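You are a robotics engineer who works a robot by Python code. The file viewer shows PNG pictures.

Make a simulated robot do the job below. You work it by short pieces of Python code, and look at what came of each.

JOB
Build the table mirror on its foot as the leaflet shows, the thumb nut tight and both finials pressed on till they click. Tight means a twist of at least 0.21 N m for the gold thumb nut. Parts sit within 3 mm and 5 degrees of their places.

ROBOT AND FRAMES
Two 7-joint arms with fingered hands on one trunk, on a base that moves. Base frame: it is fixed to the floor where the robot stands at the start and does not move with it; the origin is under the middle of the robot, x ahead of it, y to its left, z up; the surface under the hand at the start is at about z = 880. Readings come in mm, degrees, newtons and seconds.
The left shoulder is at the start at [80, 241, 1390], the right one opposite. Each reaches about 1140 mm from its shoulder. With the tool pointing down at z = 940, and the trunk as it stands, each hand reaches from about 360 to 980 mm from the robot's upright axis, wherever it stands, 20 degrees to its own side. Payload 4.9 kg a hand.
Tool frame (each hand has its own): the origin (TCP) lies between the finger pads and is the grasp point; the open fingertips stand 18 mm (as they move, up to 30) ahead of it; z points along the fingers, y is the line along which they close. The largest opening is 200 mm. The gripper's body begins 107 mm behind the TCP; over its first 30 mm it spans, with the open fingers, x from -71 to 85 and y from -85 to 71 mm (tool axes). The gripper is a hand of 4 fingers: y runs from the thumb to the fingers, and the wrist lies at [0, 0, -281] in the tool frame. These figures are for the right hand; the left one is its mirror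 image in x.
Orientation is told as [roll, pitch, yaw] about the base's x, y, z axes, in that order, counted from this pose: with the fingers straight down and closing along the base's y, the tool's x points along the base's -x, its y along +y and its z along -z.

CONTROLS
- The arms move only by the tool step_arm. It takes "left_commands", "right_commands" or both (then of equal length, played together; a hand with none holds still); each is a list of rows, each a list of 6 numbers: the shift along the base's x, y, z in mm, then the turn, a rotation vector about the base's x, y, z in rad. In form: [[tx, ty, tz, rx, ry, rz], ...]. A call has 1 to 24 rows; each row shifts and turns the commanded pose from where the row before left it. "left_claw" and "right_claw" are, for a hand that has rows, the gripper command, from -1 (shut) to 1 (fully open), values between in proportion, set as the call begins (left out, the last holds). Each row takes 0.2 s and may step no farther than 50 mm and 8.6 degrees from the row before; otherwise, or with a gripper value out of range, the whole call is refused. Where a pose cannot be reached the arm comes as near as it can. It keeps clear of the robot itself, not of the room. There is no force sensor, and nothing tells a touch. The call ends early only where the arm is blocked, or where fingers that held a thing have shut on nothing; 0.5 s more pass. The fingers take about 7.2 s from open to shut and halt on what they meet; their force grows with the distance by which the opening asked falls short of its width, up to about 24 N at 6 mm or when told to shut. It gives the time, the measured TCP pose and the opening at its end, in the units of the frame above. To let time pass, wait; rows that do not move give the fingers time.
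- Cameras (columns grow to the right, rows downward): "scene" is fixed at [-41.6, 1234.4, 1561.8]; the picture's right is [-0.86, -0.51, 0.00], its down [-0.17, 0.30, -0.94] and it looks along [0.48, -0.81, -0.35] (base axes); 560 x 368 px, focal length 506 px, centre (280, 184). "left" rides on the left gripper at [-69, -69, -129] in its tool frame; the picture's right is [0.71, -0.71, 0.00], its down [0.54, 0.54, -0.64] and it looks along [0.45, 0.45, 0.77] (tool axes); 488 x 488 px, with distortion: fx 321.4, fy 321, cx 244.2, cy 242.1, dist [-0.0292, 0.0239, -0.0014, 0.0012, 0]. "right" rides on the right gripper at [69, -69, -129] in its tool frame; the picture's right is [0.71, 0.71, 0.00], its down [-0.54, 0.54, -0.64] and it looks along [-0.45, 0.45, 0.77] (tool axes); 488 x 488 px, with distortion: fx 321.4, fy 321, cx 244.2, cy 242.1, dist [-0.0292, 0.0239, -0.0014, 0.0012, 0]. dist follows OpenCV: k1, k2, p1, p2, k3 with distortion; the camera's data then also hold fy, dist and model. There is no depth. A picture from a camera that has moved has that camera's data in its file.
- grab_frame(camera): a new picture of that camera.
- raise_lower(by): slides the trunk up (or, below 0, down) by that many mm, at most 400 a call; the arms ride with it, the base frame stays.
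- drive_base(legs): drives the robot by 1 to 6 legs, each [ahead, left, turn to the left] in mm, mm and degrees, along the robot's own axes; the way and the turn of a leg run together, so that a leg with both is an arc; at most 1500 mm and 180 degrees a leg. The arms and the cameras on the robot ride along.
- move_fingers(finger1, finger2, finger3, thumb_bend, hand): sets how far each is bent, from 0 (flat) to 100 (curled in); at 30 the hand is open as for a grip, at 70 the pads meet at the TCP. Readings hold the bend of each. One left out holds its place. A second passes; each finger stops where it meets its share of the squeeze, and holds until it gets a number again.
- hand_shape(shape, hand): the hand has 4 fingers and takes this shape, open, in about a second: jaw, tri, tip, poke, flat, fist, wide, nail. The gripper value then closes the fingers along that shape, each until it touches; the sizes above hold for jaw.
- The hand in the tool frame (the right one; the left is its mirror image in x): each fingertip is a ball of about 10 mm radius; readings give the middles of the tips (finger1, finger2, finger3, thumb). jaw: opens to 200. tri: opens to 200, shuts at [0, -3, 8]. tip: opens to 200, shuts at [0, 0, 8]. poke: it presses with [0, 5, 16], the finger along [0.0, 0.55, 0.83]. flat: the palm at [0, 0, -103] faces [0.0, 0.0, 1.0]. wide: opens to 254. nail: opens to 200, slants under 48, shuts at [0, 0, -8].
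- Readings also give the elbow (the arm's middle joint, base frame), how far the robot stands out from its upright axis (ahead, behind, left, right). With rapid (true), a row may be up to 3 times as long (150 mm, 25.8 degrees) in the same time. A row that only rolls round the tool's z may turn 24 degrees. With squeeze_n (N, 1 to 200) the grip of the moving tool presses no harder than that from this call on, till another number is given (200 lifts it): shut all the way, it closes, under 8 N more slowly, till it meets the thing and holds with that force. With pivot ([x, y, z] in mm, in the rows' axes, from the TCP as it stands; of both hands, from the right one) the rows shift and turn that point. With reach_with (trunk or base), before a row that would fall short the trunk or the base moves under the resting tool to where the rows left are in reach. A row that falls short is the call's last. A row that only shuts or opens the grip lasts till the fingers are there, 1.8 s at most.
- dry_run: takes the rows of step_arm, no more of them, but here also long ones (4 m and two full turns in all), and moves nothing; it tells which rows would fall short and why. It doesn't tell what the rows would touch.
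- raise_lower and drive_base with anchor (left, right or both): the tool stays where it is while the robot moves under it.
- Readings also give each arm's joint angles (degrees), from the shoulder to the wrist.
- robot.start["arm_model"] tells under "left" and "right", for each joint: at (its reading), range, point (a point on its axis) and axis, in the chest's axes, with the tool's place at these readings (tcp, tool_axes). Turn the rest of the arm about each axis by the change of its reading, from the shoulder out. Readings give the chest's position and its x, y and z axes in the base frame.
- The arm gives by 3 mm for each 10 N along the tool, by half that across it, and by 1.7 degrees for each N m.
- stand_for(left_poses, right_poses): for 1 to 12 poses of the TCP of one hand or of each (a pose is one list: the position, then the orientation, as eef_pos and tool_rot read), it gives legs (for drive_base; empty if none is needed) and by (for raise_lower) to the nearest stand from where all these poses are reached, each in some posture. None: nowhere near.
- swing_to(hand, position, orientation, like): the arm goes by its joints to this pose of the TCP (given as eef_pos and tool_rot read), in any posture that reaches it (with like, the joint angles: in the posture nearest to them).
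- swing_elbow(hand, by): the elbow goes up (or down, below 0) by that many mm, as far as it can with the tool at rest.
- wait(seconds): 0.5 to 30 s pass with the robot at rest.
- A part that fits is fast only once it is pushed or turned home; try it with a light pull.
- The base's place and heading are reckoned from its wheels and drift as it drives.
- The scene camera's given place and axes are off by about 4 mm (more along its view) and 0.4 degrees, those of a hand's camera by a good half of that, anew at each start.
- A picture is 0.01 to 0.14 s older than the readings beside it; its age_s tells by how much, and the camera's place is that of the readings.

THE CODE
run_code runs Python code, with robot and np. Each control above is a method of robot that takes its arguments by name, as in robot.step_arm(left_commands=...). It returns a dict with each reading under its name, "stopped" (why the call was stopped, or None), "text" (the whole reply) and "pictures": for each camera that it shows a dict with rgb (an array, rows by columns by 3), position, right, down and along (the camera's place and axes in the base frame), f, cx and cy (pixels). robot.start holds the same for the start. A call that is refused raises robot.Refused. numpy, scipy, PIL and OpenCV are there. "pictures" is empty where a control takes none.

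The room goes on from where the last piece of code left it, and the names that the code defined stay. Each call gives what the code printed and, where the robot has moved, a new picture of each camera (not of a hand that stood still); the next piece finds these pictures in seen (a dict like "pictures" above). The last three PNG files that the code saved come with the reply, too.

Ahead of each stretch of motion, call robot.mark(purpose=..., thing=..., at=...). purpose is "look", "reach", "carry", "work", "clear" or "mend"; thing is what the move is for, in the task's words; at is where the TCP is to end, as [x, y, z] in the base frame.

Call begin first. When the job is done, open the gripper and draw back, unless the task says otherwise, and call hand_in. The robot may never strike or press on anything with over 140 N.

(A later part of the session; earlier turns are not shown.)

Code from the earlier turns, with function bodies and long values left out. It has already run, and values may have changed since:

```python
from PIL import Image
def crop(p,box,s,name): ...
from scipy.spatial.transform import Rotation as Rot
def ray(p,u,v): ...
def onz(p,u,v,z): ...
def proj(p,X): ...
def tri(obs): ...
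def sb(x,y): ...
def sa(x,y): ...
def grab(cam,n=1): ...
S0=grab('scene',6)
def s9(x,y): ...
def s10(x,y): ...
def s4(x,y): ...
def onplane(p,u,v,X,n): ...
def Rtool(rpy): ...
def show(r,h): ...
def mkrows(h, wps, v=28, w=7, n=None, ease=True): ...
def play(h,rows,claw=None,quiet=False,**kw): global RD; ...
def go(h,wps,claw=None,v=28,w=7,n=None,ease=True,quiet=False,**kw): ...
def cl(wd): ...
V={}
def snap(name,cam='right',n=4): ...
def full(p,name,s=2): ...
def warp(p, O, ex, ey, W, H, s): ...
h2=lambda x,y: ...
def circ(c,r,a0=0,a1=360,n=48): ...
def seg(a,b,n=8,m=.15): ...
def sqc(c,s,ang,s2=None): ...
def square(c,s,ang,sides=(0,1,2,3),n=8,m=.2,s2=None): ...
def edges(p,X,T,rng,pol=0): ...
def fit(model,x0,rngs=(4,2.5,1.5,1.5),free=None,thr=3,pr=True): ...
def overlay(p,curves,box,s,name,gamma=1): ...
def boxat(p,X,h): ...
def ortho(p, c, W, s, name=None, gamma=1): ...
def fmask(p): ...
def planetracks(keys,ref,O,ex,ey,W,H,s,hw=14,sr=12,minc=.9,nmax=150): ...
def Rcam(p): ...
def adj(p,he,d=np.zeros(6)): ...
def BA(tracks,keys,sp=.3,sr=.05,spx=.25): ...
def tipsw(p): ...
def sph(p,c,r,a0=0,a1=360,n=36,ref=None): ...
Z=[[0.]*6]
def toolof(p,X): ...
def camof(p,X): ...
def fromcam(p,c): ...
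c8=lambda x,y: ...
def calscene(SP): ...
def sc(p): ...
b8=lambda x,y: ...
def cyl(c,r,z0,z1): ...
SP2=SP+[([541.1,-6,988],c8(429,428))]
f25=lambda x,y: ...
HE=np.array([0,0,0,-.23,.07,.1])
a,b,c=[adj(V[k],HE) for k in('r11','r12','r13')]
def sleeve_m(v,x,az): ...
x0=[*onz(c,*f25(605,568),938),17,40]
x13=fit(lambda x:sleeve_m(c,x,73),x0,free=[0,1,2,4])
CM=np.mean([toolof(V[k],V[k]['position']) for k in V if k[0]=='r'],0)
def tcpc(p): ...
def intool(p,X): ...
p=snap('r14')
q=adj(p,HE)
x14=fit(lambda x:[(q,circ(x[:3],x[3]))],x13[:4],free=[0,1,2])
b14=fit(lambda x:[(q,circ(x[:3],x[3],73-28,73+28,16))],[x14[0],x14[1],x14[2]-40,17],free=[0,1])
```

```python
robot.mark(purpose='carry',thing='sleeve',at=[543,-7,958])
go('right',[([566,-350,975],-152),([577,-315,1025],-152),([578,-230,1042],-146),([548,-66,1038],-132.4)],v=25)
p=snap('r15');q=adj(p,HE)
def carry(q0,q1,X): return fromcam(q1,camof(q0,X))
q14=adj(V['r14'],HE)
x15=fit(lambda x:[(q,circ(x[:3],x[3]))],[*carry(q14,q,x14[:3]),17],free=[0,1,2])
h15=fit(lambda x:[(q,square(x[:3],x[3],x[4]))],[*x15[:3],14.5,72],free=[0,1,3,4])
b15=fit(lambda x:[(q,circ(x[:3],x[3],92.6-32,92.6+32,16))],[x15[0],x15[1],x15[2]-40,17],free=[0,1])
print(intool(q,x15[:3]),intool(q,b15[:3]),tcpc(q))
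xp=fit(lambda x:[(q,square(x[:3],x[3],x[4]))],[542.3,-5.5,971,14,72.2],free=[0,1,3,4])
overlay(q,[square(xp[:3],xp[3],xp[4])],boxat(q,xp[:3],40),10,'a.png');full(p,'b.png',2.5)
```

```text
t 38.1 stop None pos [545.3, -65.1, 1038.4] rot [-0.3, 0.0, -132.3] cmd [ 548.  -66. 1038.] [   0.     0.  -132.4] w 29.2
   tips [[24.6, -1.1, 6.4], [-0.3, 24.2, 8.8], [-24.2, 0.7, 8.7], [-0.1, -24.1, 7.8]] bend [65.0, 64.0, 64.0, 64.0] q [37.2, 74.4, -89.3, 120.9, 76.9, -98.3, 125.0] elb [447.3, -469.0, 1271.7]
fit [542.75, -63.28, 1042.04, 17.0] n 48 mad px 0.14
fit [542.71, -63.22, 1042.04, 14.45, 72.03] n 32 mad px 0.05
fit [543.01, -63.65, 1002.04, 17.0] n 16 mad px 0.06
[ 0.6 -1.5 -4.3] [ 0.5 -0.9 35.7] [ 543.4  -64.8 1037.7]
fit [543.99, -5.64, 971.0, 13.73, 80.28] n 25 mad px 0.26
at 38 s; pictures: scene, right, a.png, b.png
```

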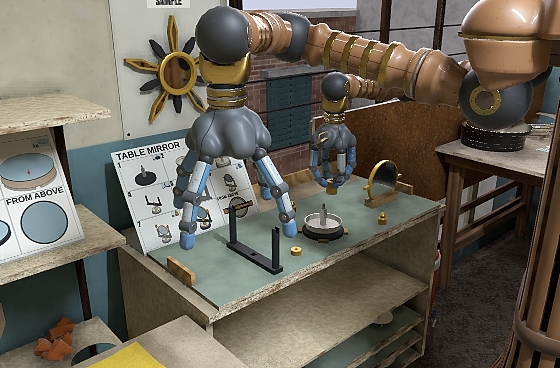

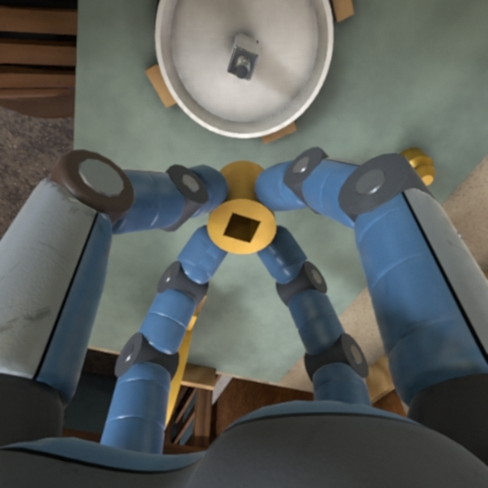

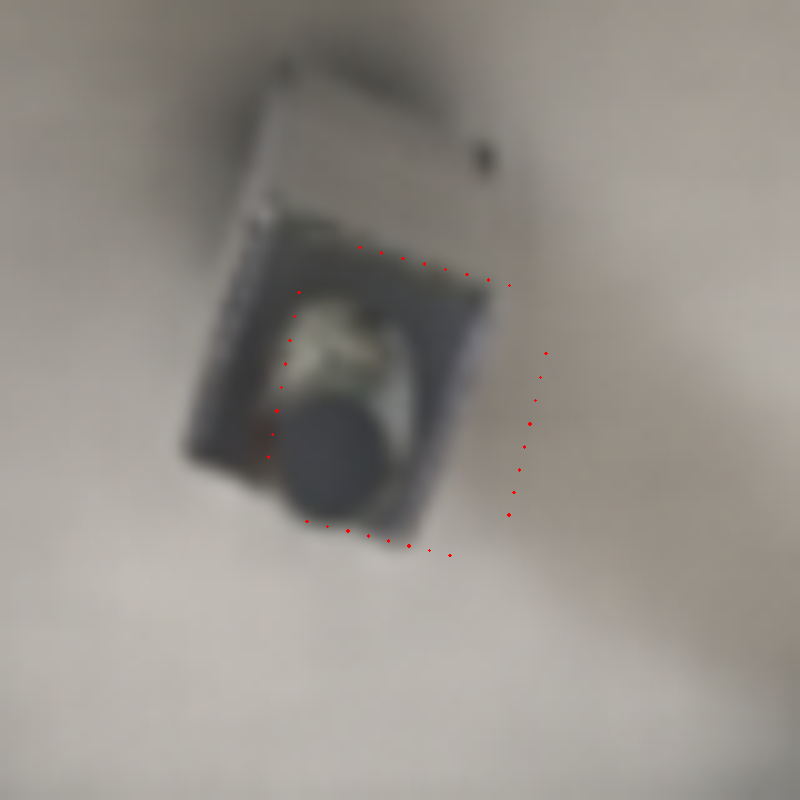

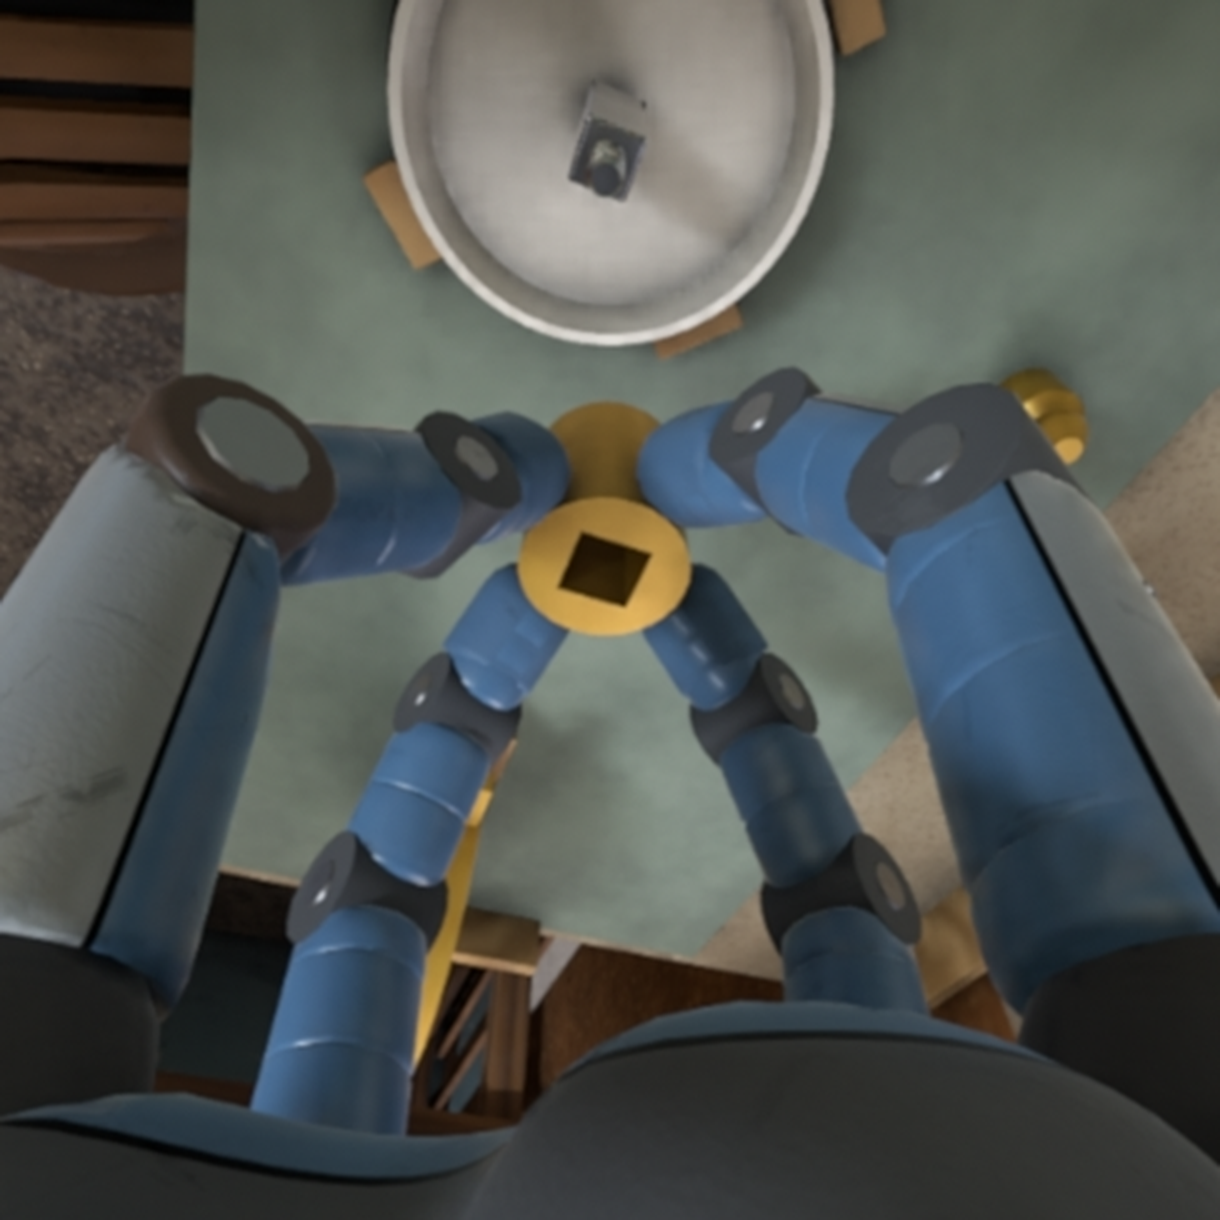

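```python
bx=boxat(q,xp[:3],40);g=lambda x,y:(bx[0]+x/10-.5,bx[1]+y/10-.5)
xp=fit(lambda x:[(q,square(x[:3],x[3],x[4],sides=(0,2,3))),(q,square(x[:3],x[3],x[4],sides=(1,),m=.1,n=2))],[*onz(q,*g(338,372),971),14,72.2],free=[0,1,3,4],rngs=(2,1.5,1.5))
xt=fit(lambda x:[(q,circ(x[:3],x[3],n=24))],[*onz(q,*g(332,457),987),3],free=[0,1,3],rngs=(2,1.5,1.5))
xr=fit(lambda x:[(q,circ(x[:3],x[3],165,380),1)],[*xp[:2],932,55.5],free=[0,1,3])
xr2=fit(lambda x:[(q,circ(x[:3],x[3],165,380),-1)],[*xp[:2],932,55.5],free=[0,1,3])
q10=adj(V['r10'],HE);q9=adj(V['r9'],HE)
for pol in(1,-1): fit(lambda x:[(q10,circ(x[:3],x[3],-110,110),pol)],[541,-6,932,55.5],free=[0,1,2])
overlay(q,[square(xp[:3],xp[3],xp[4]),circ(xt[:3],xt[3])],bx,10,'a.png');overlay(q,[circ(xr[:3],xr[3]),circ(xr2[:3],xr2[3])],(140,0,350,150),6,'b.png')
```

```text
fit [539.88, -4.38, 971.0, 13.35, 73.63] n 26 mad px 0.20
fit [539.91, -5.11, 987.0, 3.11] n 23 mad px 0.16
fit [540.85, -5.47, 932.0, 53.16] n 48 mad px 0.04
fit [540.91, -5.54, 932.0, 56.45] n 48 mad px 0.07
fit [547.13, -5.85, 927.37, 55.5] n 46 mad px 0.14
fit [541.27, -5.86, 935.35, 55.5] n 47 mad px 0.17
at 38 s; pictures: a.png, b.png
```

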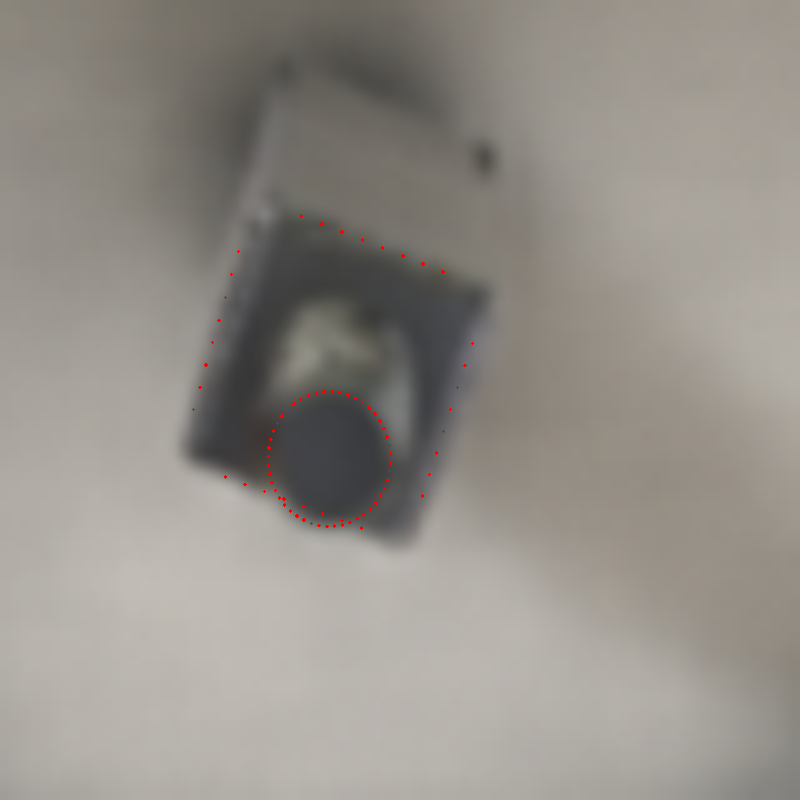

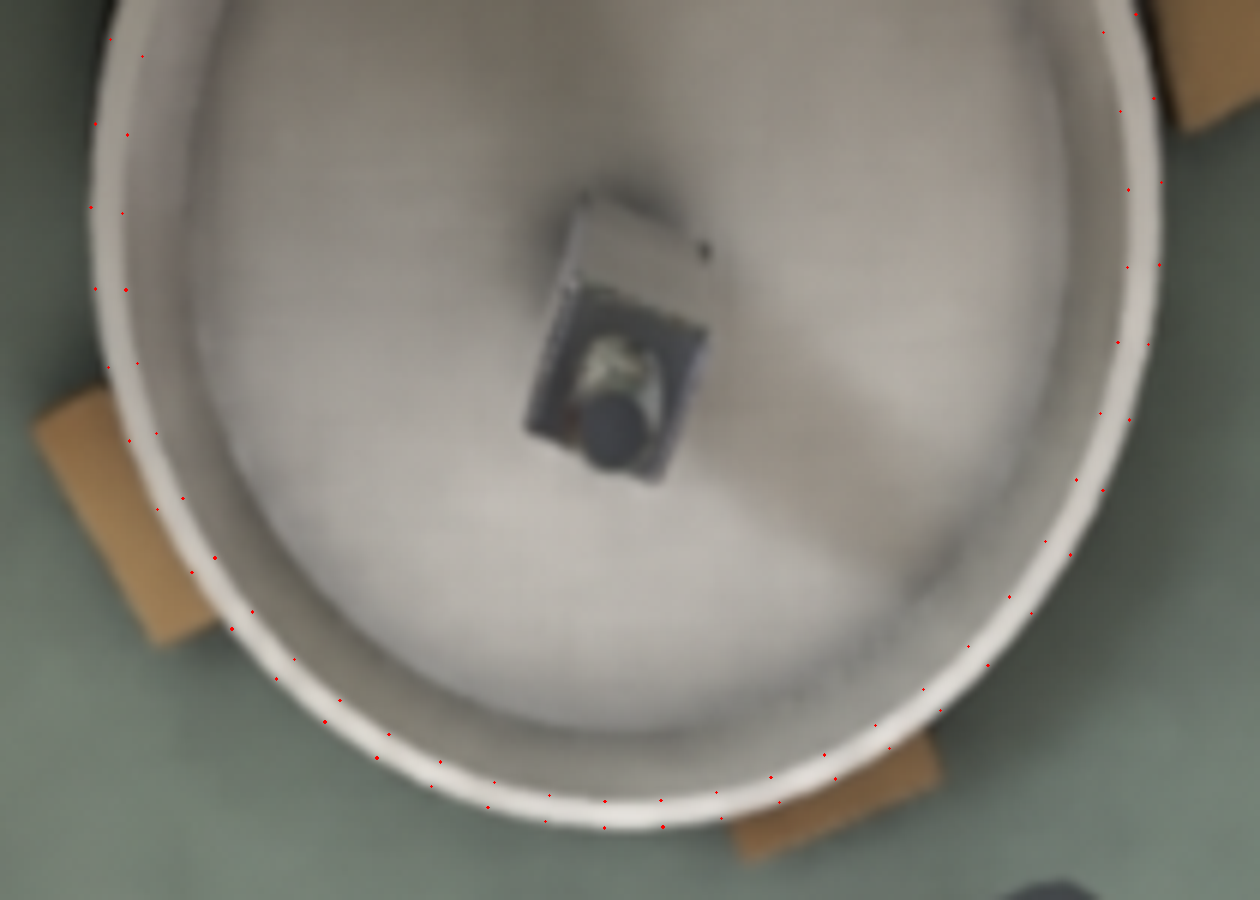

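```python
go('right',[([545.3,-12,1032],-132.2),([545.1,-7.2,1027],-132.2),([545.1,-7.2,1011],-132.2)],v=9)
p=snap('r16');q15=q;q=adj(p,HE);snap('s16','scene',2)
x16=fit(lambda x:[(q,circ(x[:3],x[3]))],[*carry(q15,q,x15[:3]),17],free=[0,1,2])
h16=fit(lambda x:[(q,square(x[:3],x[3],x[4]))],[*x16[:3],14.5,72],free=[0,1,3,4])
b16=fit(lambda x:[(q,circ(x[:3],x[3],92.6-32,92.6+32,16))],[x16[0],x16[1],x16[2]-40,17],free=[0,1])
print(tcpc(q))
xr=fit(lambda x:[(q,circ(x[:3],53.16,30,155),1),(q,circ(x[:3],53.16,255,290,12),1),(q,circ(x[:3],56.45,255,290,12),-1)],[541,-5.5,932])
overlay(q,[circ(xr[:3],53.16),circ(xr[:3],56.45),square([xr[0]-.9,xr[1]+.7,920],14,72.2,m=0)],(160,70,330,260),7,'a.png')
crop(V['s16'],(290,160,360,250),10,'c.png')
```

```text
t 40.7 stop None pos [544.2, -6.8, 1011.6] rot [-0.3, 0.0, -132.3] cmd [ 545.1   -7.2 1011. ] [   0.     0.  -132.2] w 29.1
   tips [[22.5, 0.7, 7.5], [-0.3, 24.2, 8.8], [-24.3, -1.1, 7.7], [-0.1, -24.1, 7.8]] bend [65.0, 64.0, 64.0, 64.0] q [29.6, 72.5, -90.7, 116.6, 73.9, -96.9, 128.4] elb [470.0, -415.2, 1254.5]
fit [541.99, -5.4, 1014.59, 17.0] n 46 mad px 0.09
fit [541.93, -5.36, 1014.59, 14.43, 70.83] n 32 mad px 0.10
fit [542.26, -5.44, 974.59, 17.0] n 16 mad px 0.06
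[ 542.8   -6.2 1010.4]
fit [543.69, -9.29, 923.33] n 48 mad px 0.29
at 41 s; pictures: scene, right, a.png, c.png
```

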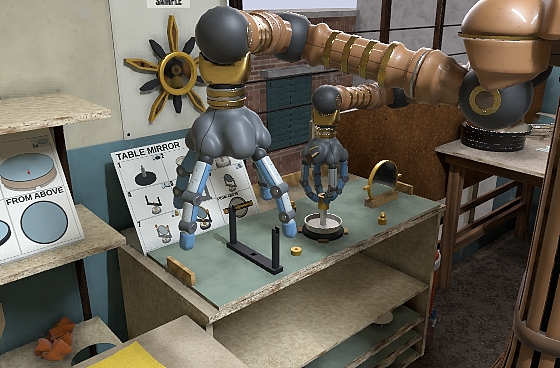

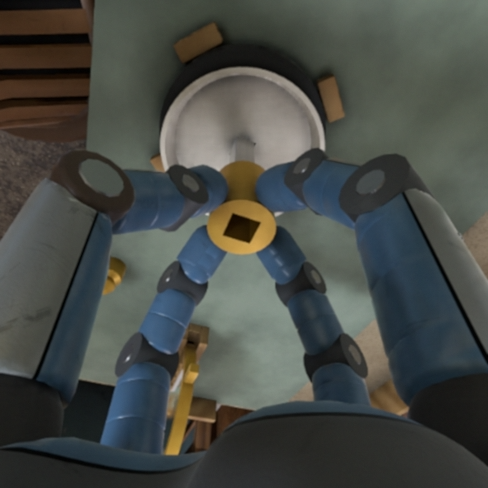

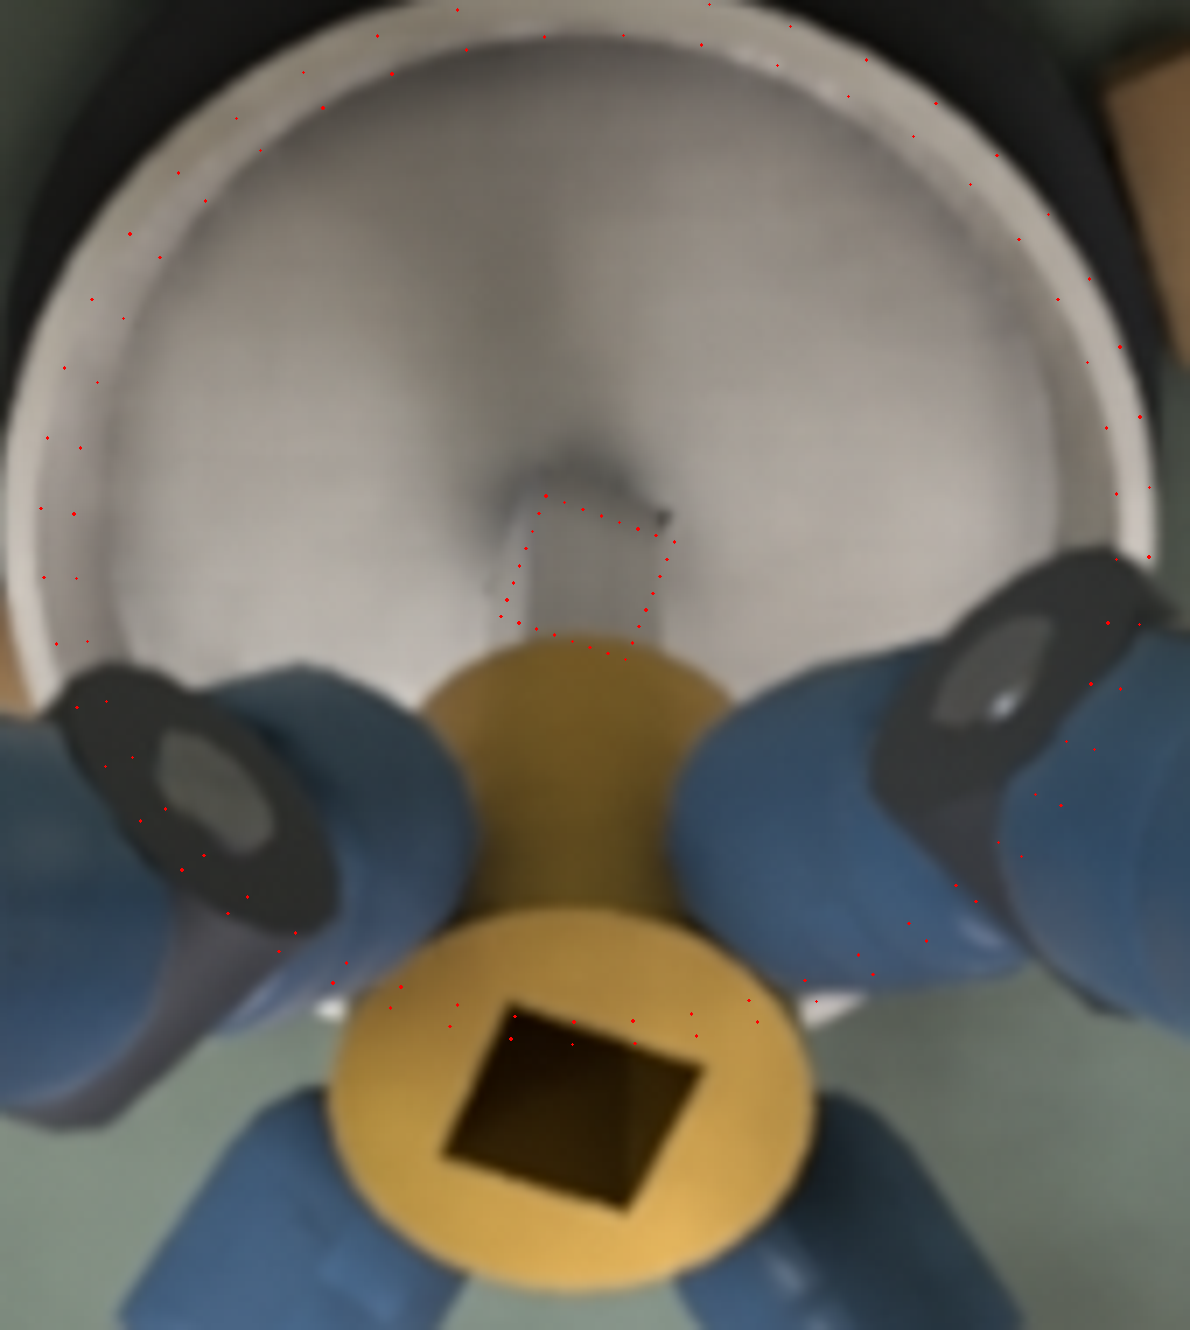

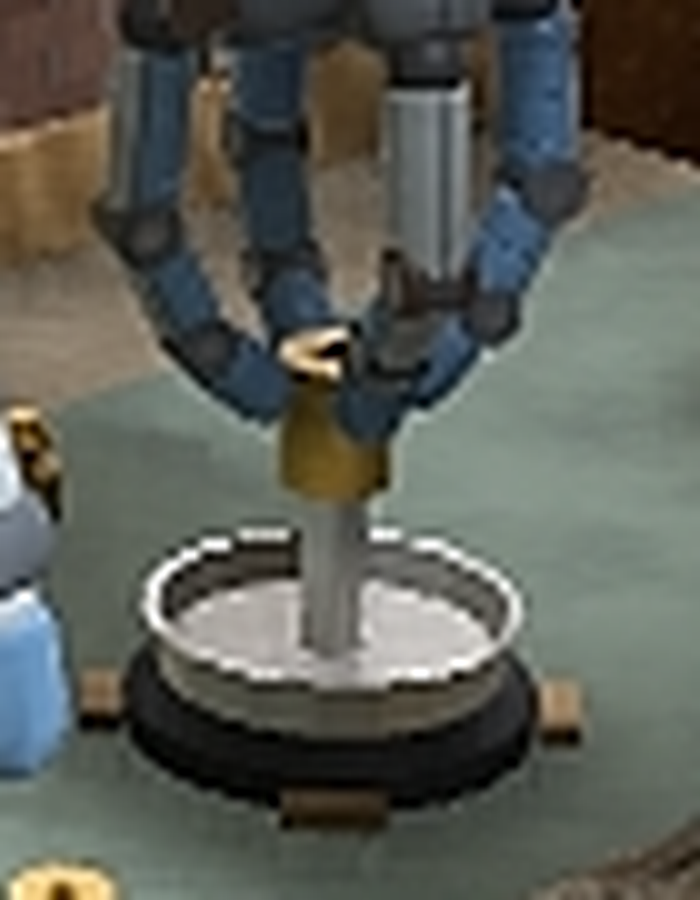

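```python
xr=fit(lambda x:[(q,circ(x[:3],56.45,5,50,14),-1),(q,circ(x[:3],56.45,135,190,14),-1),(q,circ(x[:3],53.16,70,115,12),1)],[542.5,-6,932],rngs=(3,2,1.5,1.5))
xr_=fit(lambda x:[(q,circ(x[:3],x[3],5,190,40),-1)],[*xr,56.45],rngs=(2,1.5,1.5),free=[0,1,2])
# post edges
def postm(v,x,cs,z0,z1):
    Q=sqc([x[0],x[1],0],x[2],x[3]);return [(v,seg(Q[i]+[0,0,z0],Q[i]+[0,0,z1],8)) for i in cs]
print(proj(q,np.array(sqc([542,-5.5,930],14,72.2))))
fit(lambda x:postm(q,x,(0,1,3),922,940)[::2]+postm(q,x,(1,),919,924),[542,-5.5,14,72.2],free=[0],rngs=(2,1.5),thr=1)
for k in('r14','r15','r16'):
    v=adj(V[k],HE);c0=carry(q,v,x16[:3]);out=[]
    for sd_ in range(4):
        x=fit(lambda x:[(v,square(x[:3],x[3],x[4],sides=(sd_,),n=14,m=.13))],[*c0,14.5,V[k]['rpy'][2]+204],free=[3,4],pr=False);out.append(x[4]-V[k]['rpy'][2]-180)
    print(k,np.array(out),np.mean(out))
Image.fromarray(np.hstack([V[k]['rgb'][195:260,205:280] for k in('r14','r15','r16')])).resize((225*7,65*7),Image.BICUBIC).save('a.png')
overlay(q,[circ(xr[:3],53.16),circ(xr[:3],56.45),square([xr[0]-.9,xr[1]+.7,920],14,72.2,m=0)],(150,55,340,260),6,'b.png')
```

```text
fit [541.97, -7.01, 934.06] n 39 mad px 0.48
fit [541.79, -6.33, 932.23, 56.45] n 39 mad px 0.04
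[[236.2 141.8]
 [229.5 159.7]
 [248.1 166.1]
 [255.4 148.7]]
fit [540.94, -5.5, 14.0, 72.2] n 20 mad px 0.41
r14 [24.7 24.5 24.4 24.9] 24.611134380805694
r15 [24.4 24.1 24.6 24. ] 24.29068110892949
r16 [23.1 23.3 23.2 23. ] 23.14661319695513
at 41 s; pictures: a.png, b.png
```

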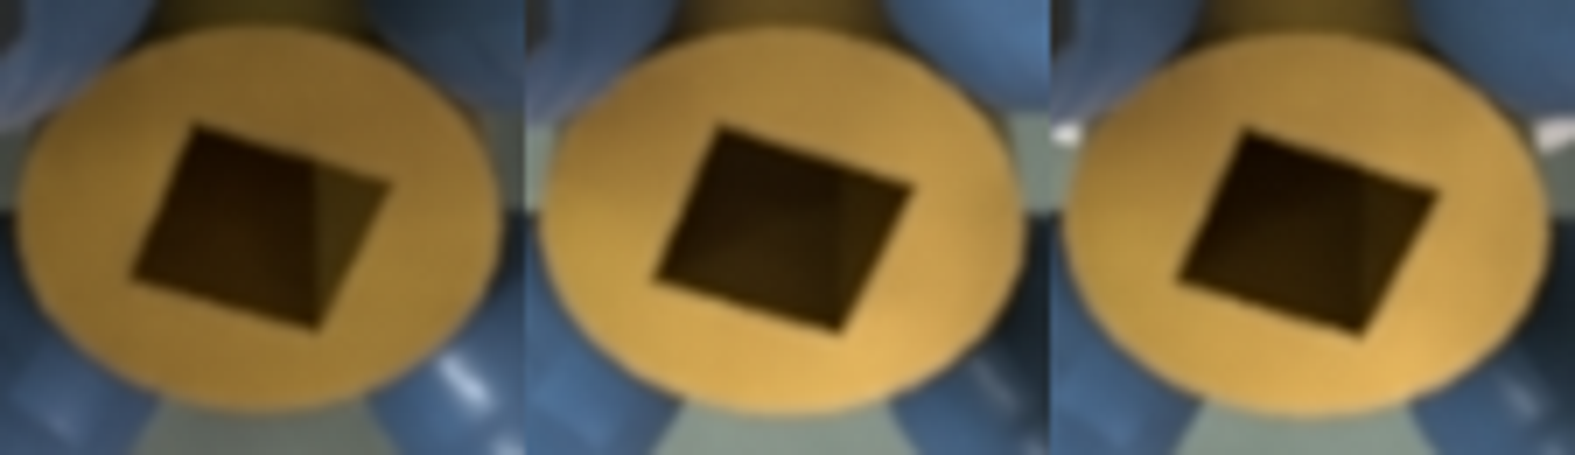

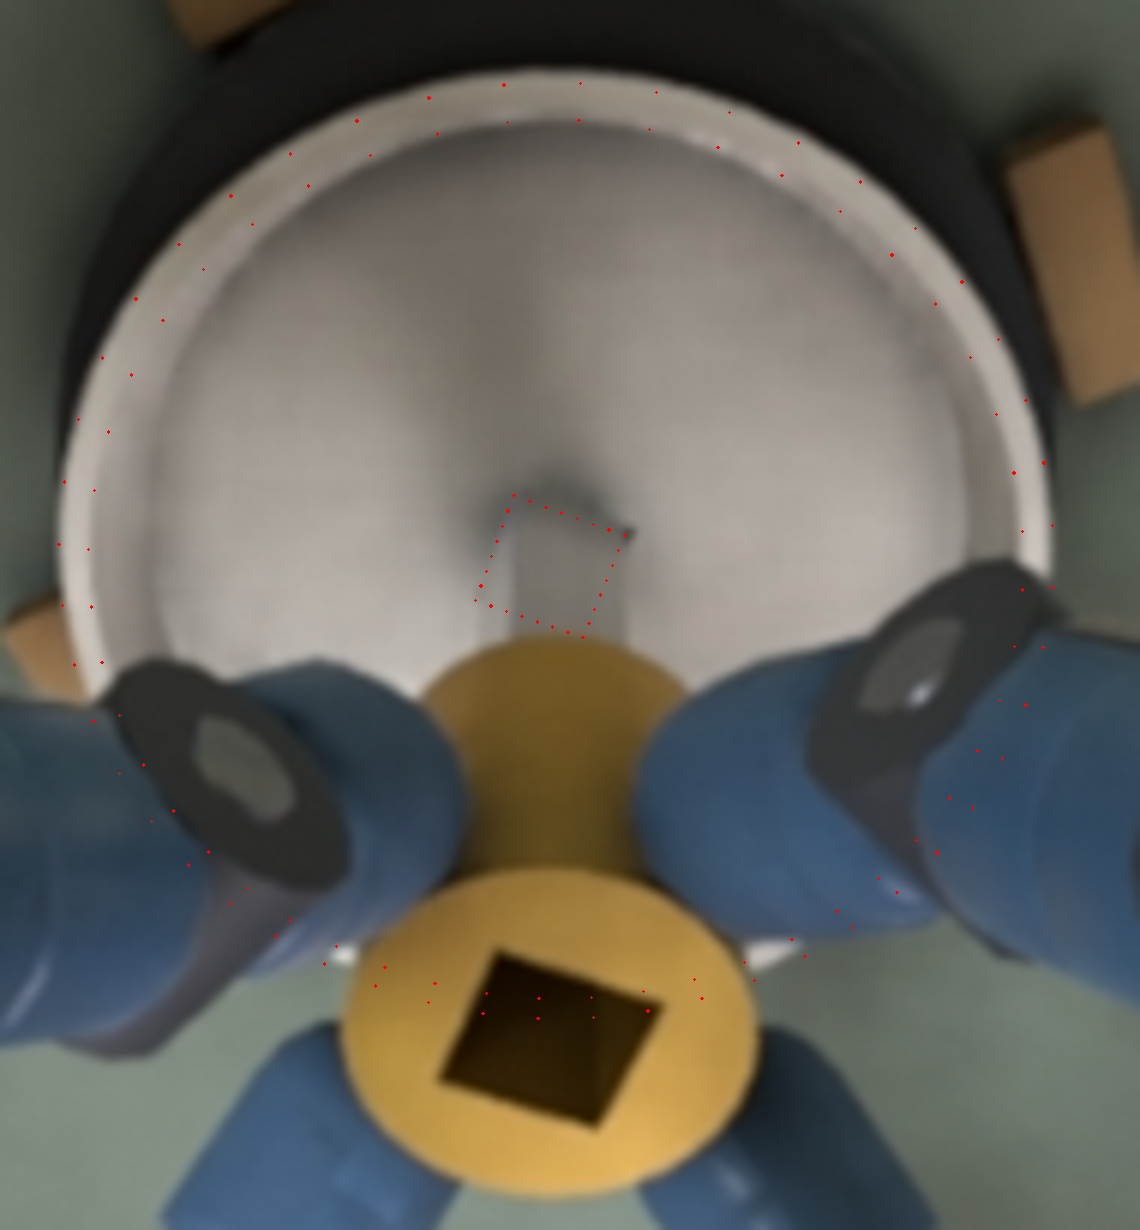

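```python
go('right',[([544.0,-7.4,1010.5],-130.7),([544.0,-7.4,1003],-130.7)],v=1.6,w=1,ease=False)
p=snap('r17');q16=q;q=adj(p,HE)
def slv(q,q0,x0):
    x=fit(lambda x:[(q,circ(x[:3],x[3]))],[*carry(q0,q,x0[:3]),17],free=[0,1,2])
    h=fit(lambda x:[(q,square(x[:3],x[3],x[4]))],[*x[:3],14.5,72],free=[0,1,3,4])
    b=fit(lambda x:[(q,circ(x[:3],x[3],92.6-32,92.6+32,16))],[x[0],x[1],x[2]-40,17],free=[0,1])
    return x
x17=slv(q,q16,x16);print(tcpc(q))
xr_=fit(lambda x:[(q,circ(x[:3],x[3],10,180,40),-1)],xr_,rngs=(3,2,1.5,1.5),free=[0,1,2])
```

```text
t 42.4 stop None pos [542.4, -7.3, 1003.1] rot [-0.1, -0.1, -131.0] cmd [ 544.    -7.4 1003. ] [   0.     0.  -130.7] w 28.9
   tips [[22.5, 0.7, 7.5], [0.3, 23.7, 8.3], [-24.2, 0.0, 7.9], [0.0, -22.7, 7.9]] bend [65.0, 64.0, 64.0, 64.0] q [29.8, 72.0, -91.5, 116.6, 73.1, -96.6, 127.1] elb [471.2, -415.0, 1252.3]
fit [541.8, -6.71, 1006.25, 17.0] n 47 mad px 0.19
fit [541.73, -6.69, 1006.25, 14.39, 72.37] n 32 mad px 0.14
fit [541.88, -5.91, 966.25, 17.0] n 16 mad px 0.05
[ 542.4   -7.  1003.2]
fit [542.33, -6.04, 932.9, 56.45] n 40 mad px 0.06
at 42 s; pictures: scene, right
```

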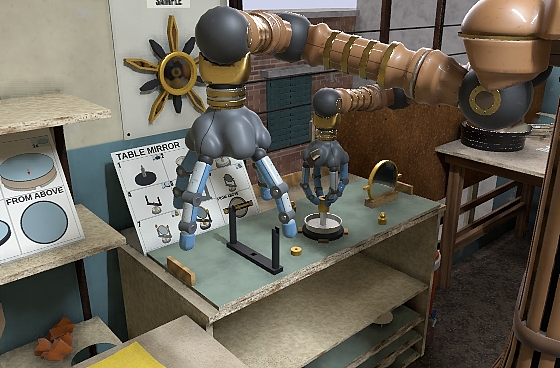

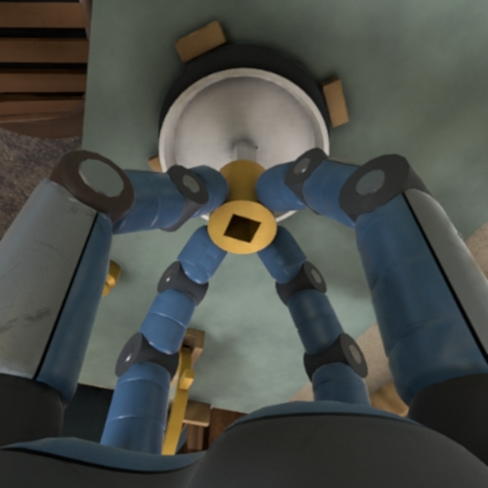

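```python
go('right',[([543.9,-7.0,990],-130.8),([543.9,-7.0,957],-130.8)],v=5)
p=snap('r18');q17=q;q=adj(p,HE)
x18=slv(q,q17,x17);print(tcpc(q))
xr_=fit(lambda x:[(q,circ(x[:3],x[3],30,160,40),-1)],xr_,rngs=(3,2,1.5,1.5),free=[0,1,2])
crop(p,(180,150,310,290),7,'a.png')
```

```text
t 45.2 stop None pos [542.2, -8.2, 958.7] rot [-0.1, -0.1, -131.0] cmd [543.9  -7.  957. ] [   0.     0.  -130.8] w 28.9
   tips [[23.9, -1.3, 8.1], [0.3, 23.6, 8.8], [-24.2, 0.0, 7.9], [0.1, -24.6, 8.0]] bend [65.0, 64.0, 65.0, 64.0] q [30.3, 69.4, -95.4, 114.8, 69.0, -93.8, 125.8] elb [461.1, -414.5, 1230.3]
fit [540.75, -3.55, 964.53, 17.0] n 46 mad px 0.10
fit [541.05, -1.02, 964.53, 16.98, 84.77] n 30 mad px 0.39
fit [544.39, -1.99, 924.53, 17.0] n 15 mad px 0.36
[541.1  -5.1 960.2]
fit [541.2, -4.68, 933.49, 56.45] n 40 mad px 0.14
at 45 s; pictures: scene, right, a.png
```

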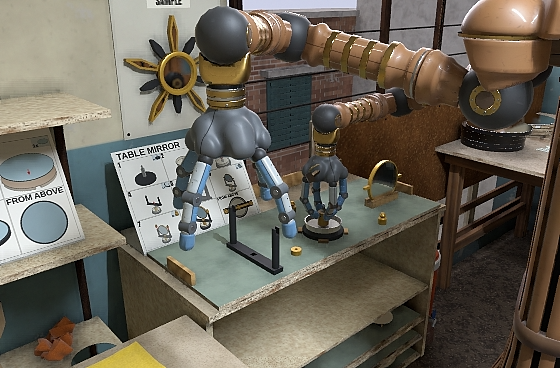

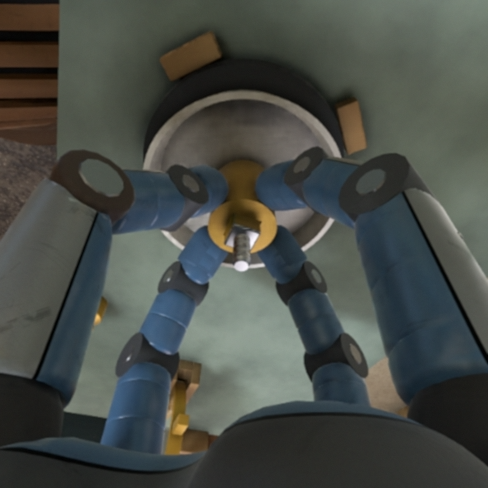

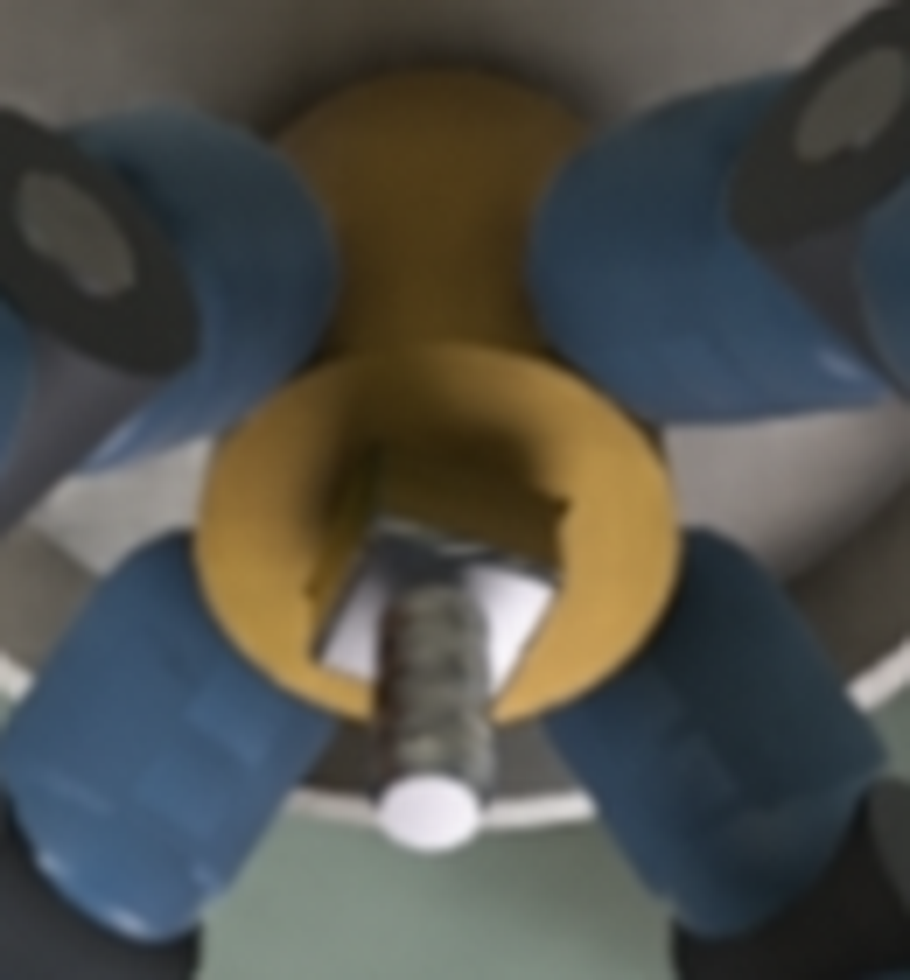

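```python
SP3=SP2+[([561.3,-352.5,938],s9(730,31))]
SC=calscene(SP3);S=sc(S0)
A_,B_,C_=[onz(S,*s10(*q),899) for q in[(118,570),(595,850),(680,808)]];print(A_,B_,C_)
yc=(A_+C_)/2;d=A_-B_;nm=np.array([-d[1],d[0],0]);print(yc,np.linalg.norm(d),np.degrees(np.arctan2(d[1],d[0])))
for q_ in[(607,372),(607,775),(172,160),(185,527)]: print(onplane(S,*s10(*q_),yc,nm))
for yaw in(72.3,-107.7):
    rows=mkrows('left',[([632,232,1090],yaw),([632,232,1015],yaw),([632,232,1115],yaw),([544,-7,1115],yaw+90 if yaw>0 else yaw-90),([544,-7,1075],yaw+90 if yaw>0 else yaw-90)],v=80,w=20,ease=False)
    print(yaw,len(rows),robot.dry_run(left_commands=rows)['text'])
rows=mkrows('right',[([544,-7,1060],-130),([632,232,1070],-107.7),([632,232,1015],-107.7),([610,170,1115],-90),([544,-7,1115],-17.7)],v=60,w=20,ease=False)
print(len(rows),robot.dry_run(right_commands=rows)['text'])
```

```text
[2.18, 2.84, -5.41, -0.35, -0.1, -0.22] [-0.1 -0.3  0.5  0.1 -0.5  0.6  0.   0.   0.  -0.4]
[726.  225.4 899. ] [532.7 286.1 899. ] [524.8 257.1 899. ]
[625.4 241.3 899. ] 202.5362772126182 -17.419050819438347
[ 540.   268.1 1023. ]
[540.1 268.  909.5]
[ 710.6  214.5 1023.2]
[710.2 214.7 911.9]
72.3 14 left hand would fall short: row 12, 13, 14 (row 12: joint 7 at its end (1 is at the shoulder); short by 23.0 mm and 8.0 degrees; the last pose is in reach with the trunk moved by -250.0 mm; with reach_with the robot looks for a place from which the rows are in reach)
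left fingertips at the last pose, as now bent (base frame): [[438.0, 26.0, 1067.0], [509.0, -112.0, 1067.0], [647.0, -41.0, 1067.0], [576.0, 97.0, 1067.0]]
-107.7 14 left hand would fall short: row 12, 13, 14 (row 12: the arm would meet the other arm; short by 27.0 mm and 10.0 degrees; the last pose is in reach with the trunk moved by -250.0 mm; with reach_with the robot looks for a place from which the rows are in reach)
left fingertips at the last pose, as now bent (base frame): [[438.0, 26.0, 1067.0], [509.0, -112.0, 1067.0], [647.0, -41.0, 1067.0], [576.0, 97.0, 1067.0]]
13 every row is in reach
right fingertips at the last pose, as now bent (base frame): [[520.0, -1.0, 1108.0], [550.0, 15.0, 1108.0], [566.0, -15.0, 1108.0], [535.0, -30.0, 1108.0]]
at 45 s; pictures: scene
```

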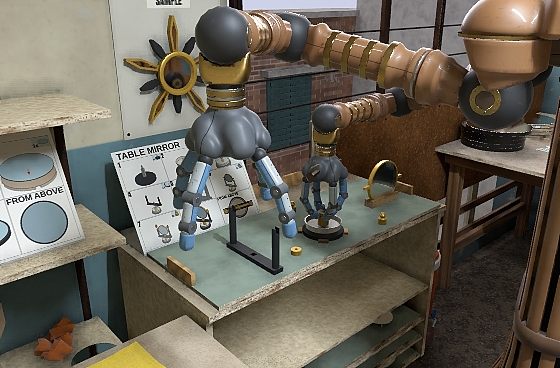

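```python
robot.mark(purpose='clear',thing='sleeve',at=[544,-7,1015])
play('right',Z,claw=cl(48),quiet=True)
snap('r19')
robot.mark(purpose='reach',thing='yoke',at=[627,240,1012])
go('right',[([544,-7,1005],-130),([556,30,1050],-127),([585,120,1080],-118),([629,238,1078],-107.6)],claw=1,v=25)
RD=robot.hand_shape(shape='wide',hand='right');show(RD,'right')
p=snap('r20');full(p,'a.png',2.5);snap('s20','scene',2);crop(V['s20'],(180,100,360,290),6,'b.png')
```

```text
t 50.3 stop None pos [626.5, 237.6, 1077.9] rot [-0.4, -0.2, -107.5] cmd [ 629.  238. 1078.] [   0.     0.  -107.6] w 200.0
   tips [[109.8, 0.0, 8.2], [0.3, 110.0, 7.2], [-110.0, -0.9, 7.9], [-0.2, -110.0, 8.7]] bend [30.0, 30.0, 30.0, 30.0] q [-4.6, 81.6, -82.3, 77.7, 80.1, -95.7, 98.8] elb [519.4, -162.3, 1327.2]
t 51.2 stop None pos [626.5, 237.8, 1078.0] rot [-0.2, -0.1, -107.5] cmd [ 629.  238. 1078.] [   0.     0.  -107.6] w 252.5
   tips [[138.0, 0.6, -9.4], [0.1, 138.5, -8.6], [-136.8, -0.3, -9.2], [0.5, -136.5, -12.3]] bend [11.0, 11.0, 11.0, 0.0] q [-4.6, 81.5, -82.2, 77.9, 80.0, -95.6, 98.8] elb [521.3, -165.8, 1328.4]
at 51 s; pictures: scene, right, a.png, b.png
```

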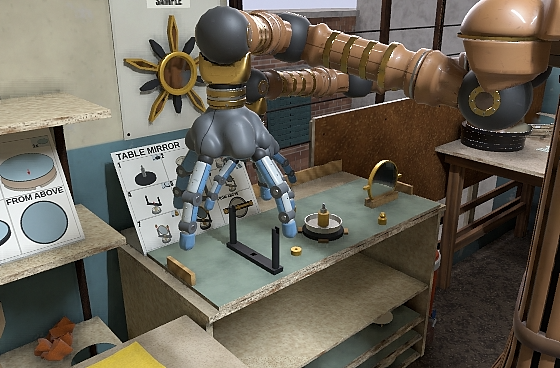

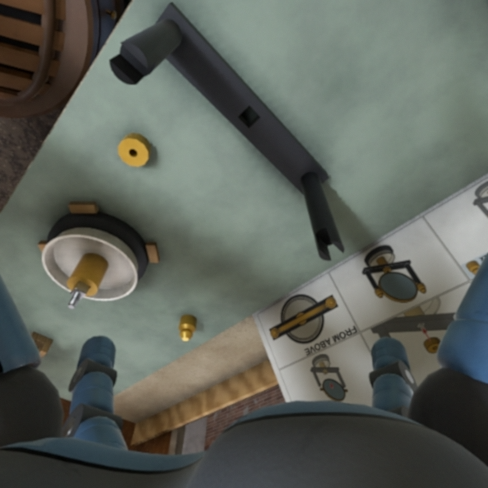

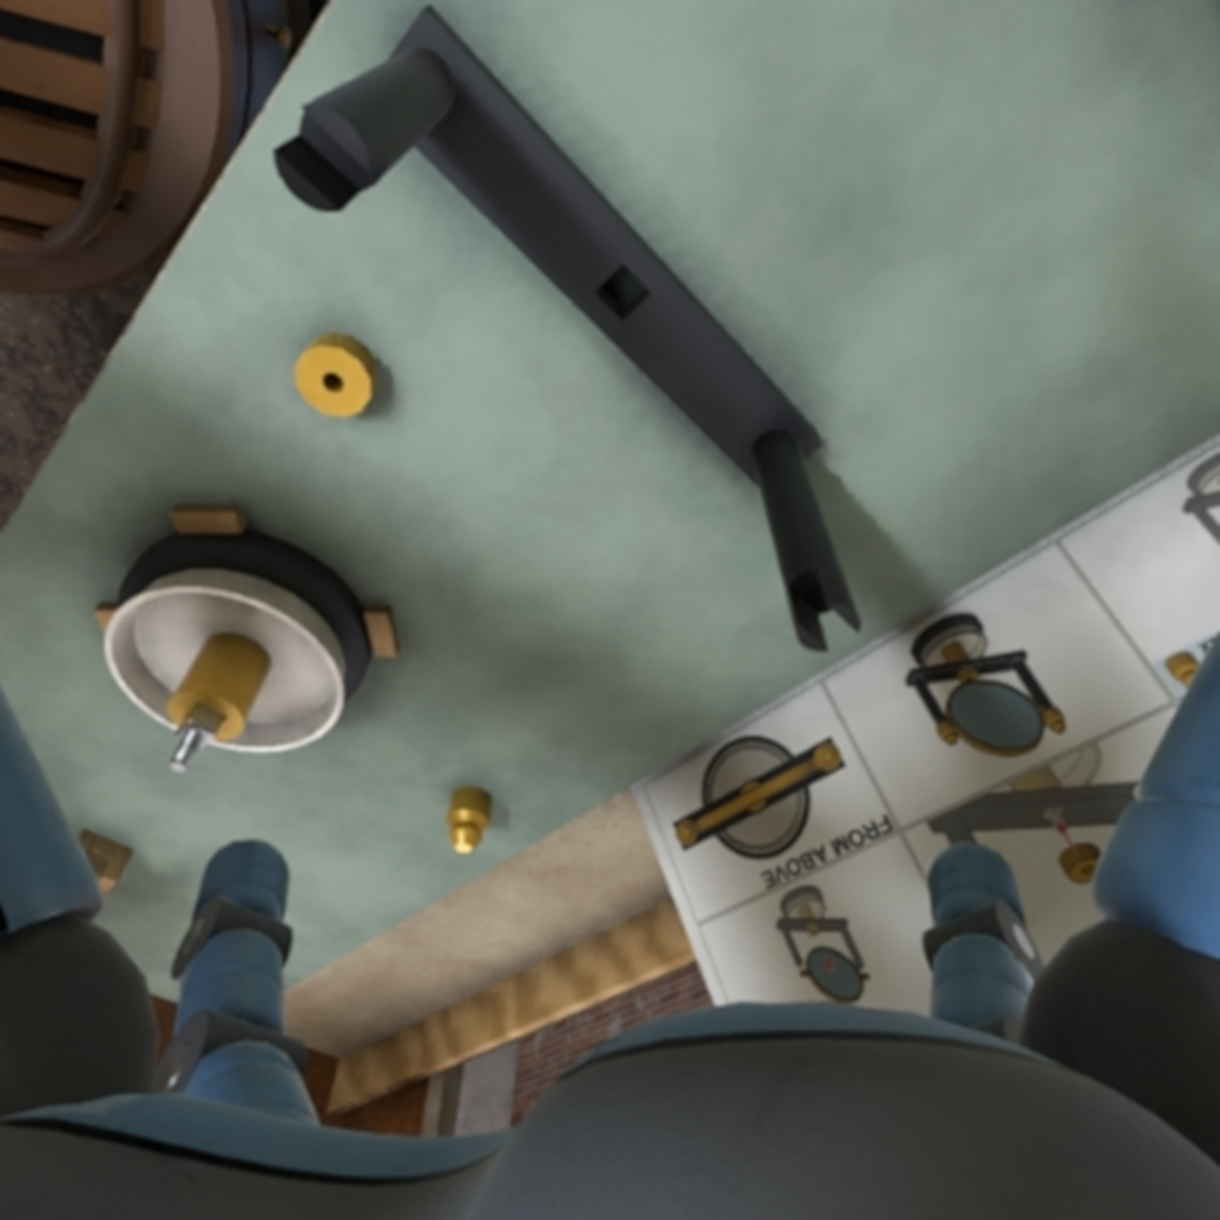

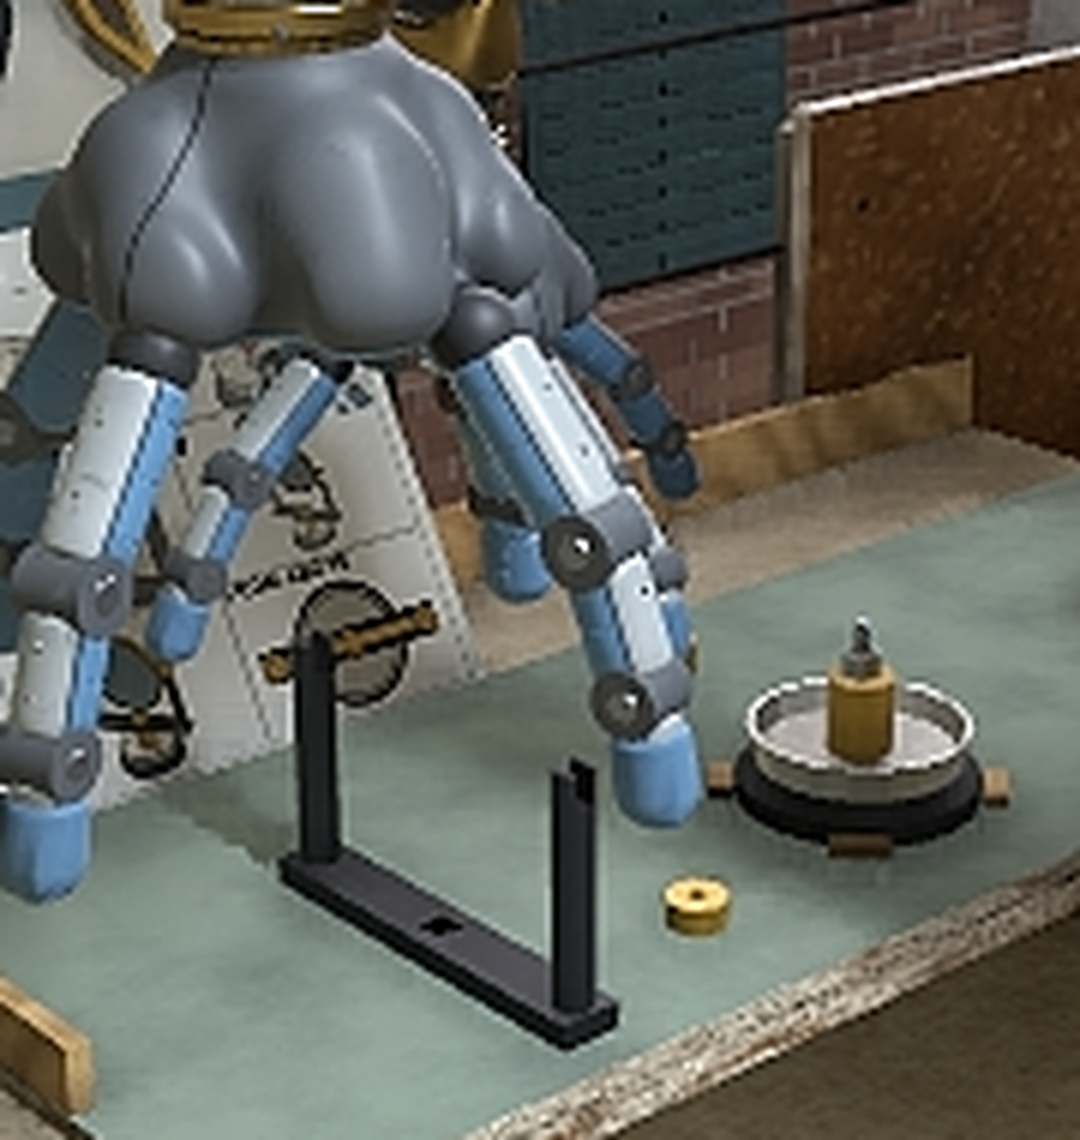

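```python
q=q20=adj(V['r20'],HE)
def frame(x):
    # x: cx,cy,z(bar top),yaw,roll(about long axis),pitch
    R=Rot.from_euler('xyz',[x[4],x[5],x[3]],degrees=True).as_matrix();c=np.array(x[:3])
    return (lambda XT:(XT[0]@R.T+c,XT[1]@R.T)),R,c
def sil(v,R,c,pc,r,z0,z1,n=10):
    o=R.T@(v['position']-c);d=o[:2]-pc;D=np.linalg.norm(d);a=np.arctan2(d[1],d[0]);b=np.arccos(r/D);out=[]
    for s in(1,-1):
        e=np.array(pc)+r*np.array([np.cos(a+s*b),np.sin(a+s*b)]);out.append(seg([*e,z0],[*e,z1],n,0))
    return out
def yoke_m(v,x,z1=85,z0=25):
    F,R,c=frame(x);W,a,r,hs=x[6:10]
    L=[F(square([0,0,0],hs,0)),F(seg([-60,-W/2,0],[70,-W/2,0],20,0)),F(seg([-90,W/2,-x[10]],[90,W/2,-x[10]],20,0))]
    for s in(1,-1): L+=[F(l) for l in sil(v,R,c,[s*a,0],r,z0,z1)]
    return [(v,l) for l in L]
h0=onz(q,*f25(623,292),908);print(h0)
xy=fit(lambda x:yoke_m(q,x),[*h0,-17.6,0,0,30,89.5,9,14.5,10],free=[0,1,2,3,6,8,9],thr=1.5)
xy2=fit(lambda x:yoke_m(q,x),[*h0,-17.6,0,0,30,89.5,9,14.5,10],free=[0,1,3,6,7,8,9,10],thr=1.5)
F,R,c=frame(xy2)
ex_=[F(circ([s*xy2[7],0,z],xy2[8],n=24)) for s in(1,-1) for z in(0,113)]
overlay(q,[m[1] for m in yoke_m(q,xy2)]+ex_,(95,0,365,270),5,'a.png',.6)
xn=fit(lambda x:[(q,circ(x[:3],x[3]))],[*onz(q,*f25(333,381),912),15],free=[0,1,3])
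q6=adj(V['r6'],HE);print(tri([(q,*f25(333,381)),(q6,*f25(1094,183))]))
print('stud',tri([(q,*f25(178,766)),(q6,*b8(330,588)),(q15,*g(332,457))]))
```

```text
[631.6 239.8 908. ]
fit [630.87, 241.21, 913.22, -18.15, 0.0, 0.0, 31.63, 89.5, 9.44, 14.27, 10.0] n 112 mad px 0.19
fit [631.7, 239.46, 908.0, -18.08, 0.0, 0.0, 31.52, 91.21, 9.64, 14.54, 14.41] n 112 mad px 0.08
fit [546.81, 158.26, 912.0, 14.62] n 48 mad px 0.10
(array([545.9, 155.9, 907.1]), [0.10972967794378215, 0.10972967794362497])
stud (array([541.1,  -5.8, 986.7]), [0.4478961397906019, 0.9542678807724992, 1.2994423238352382])
at 51 s; pictures: a.png
```

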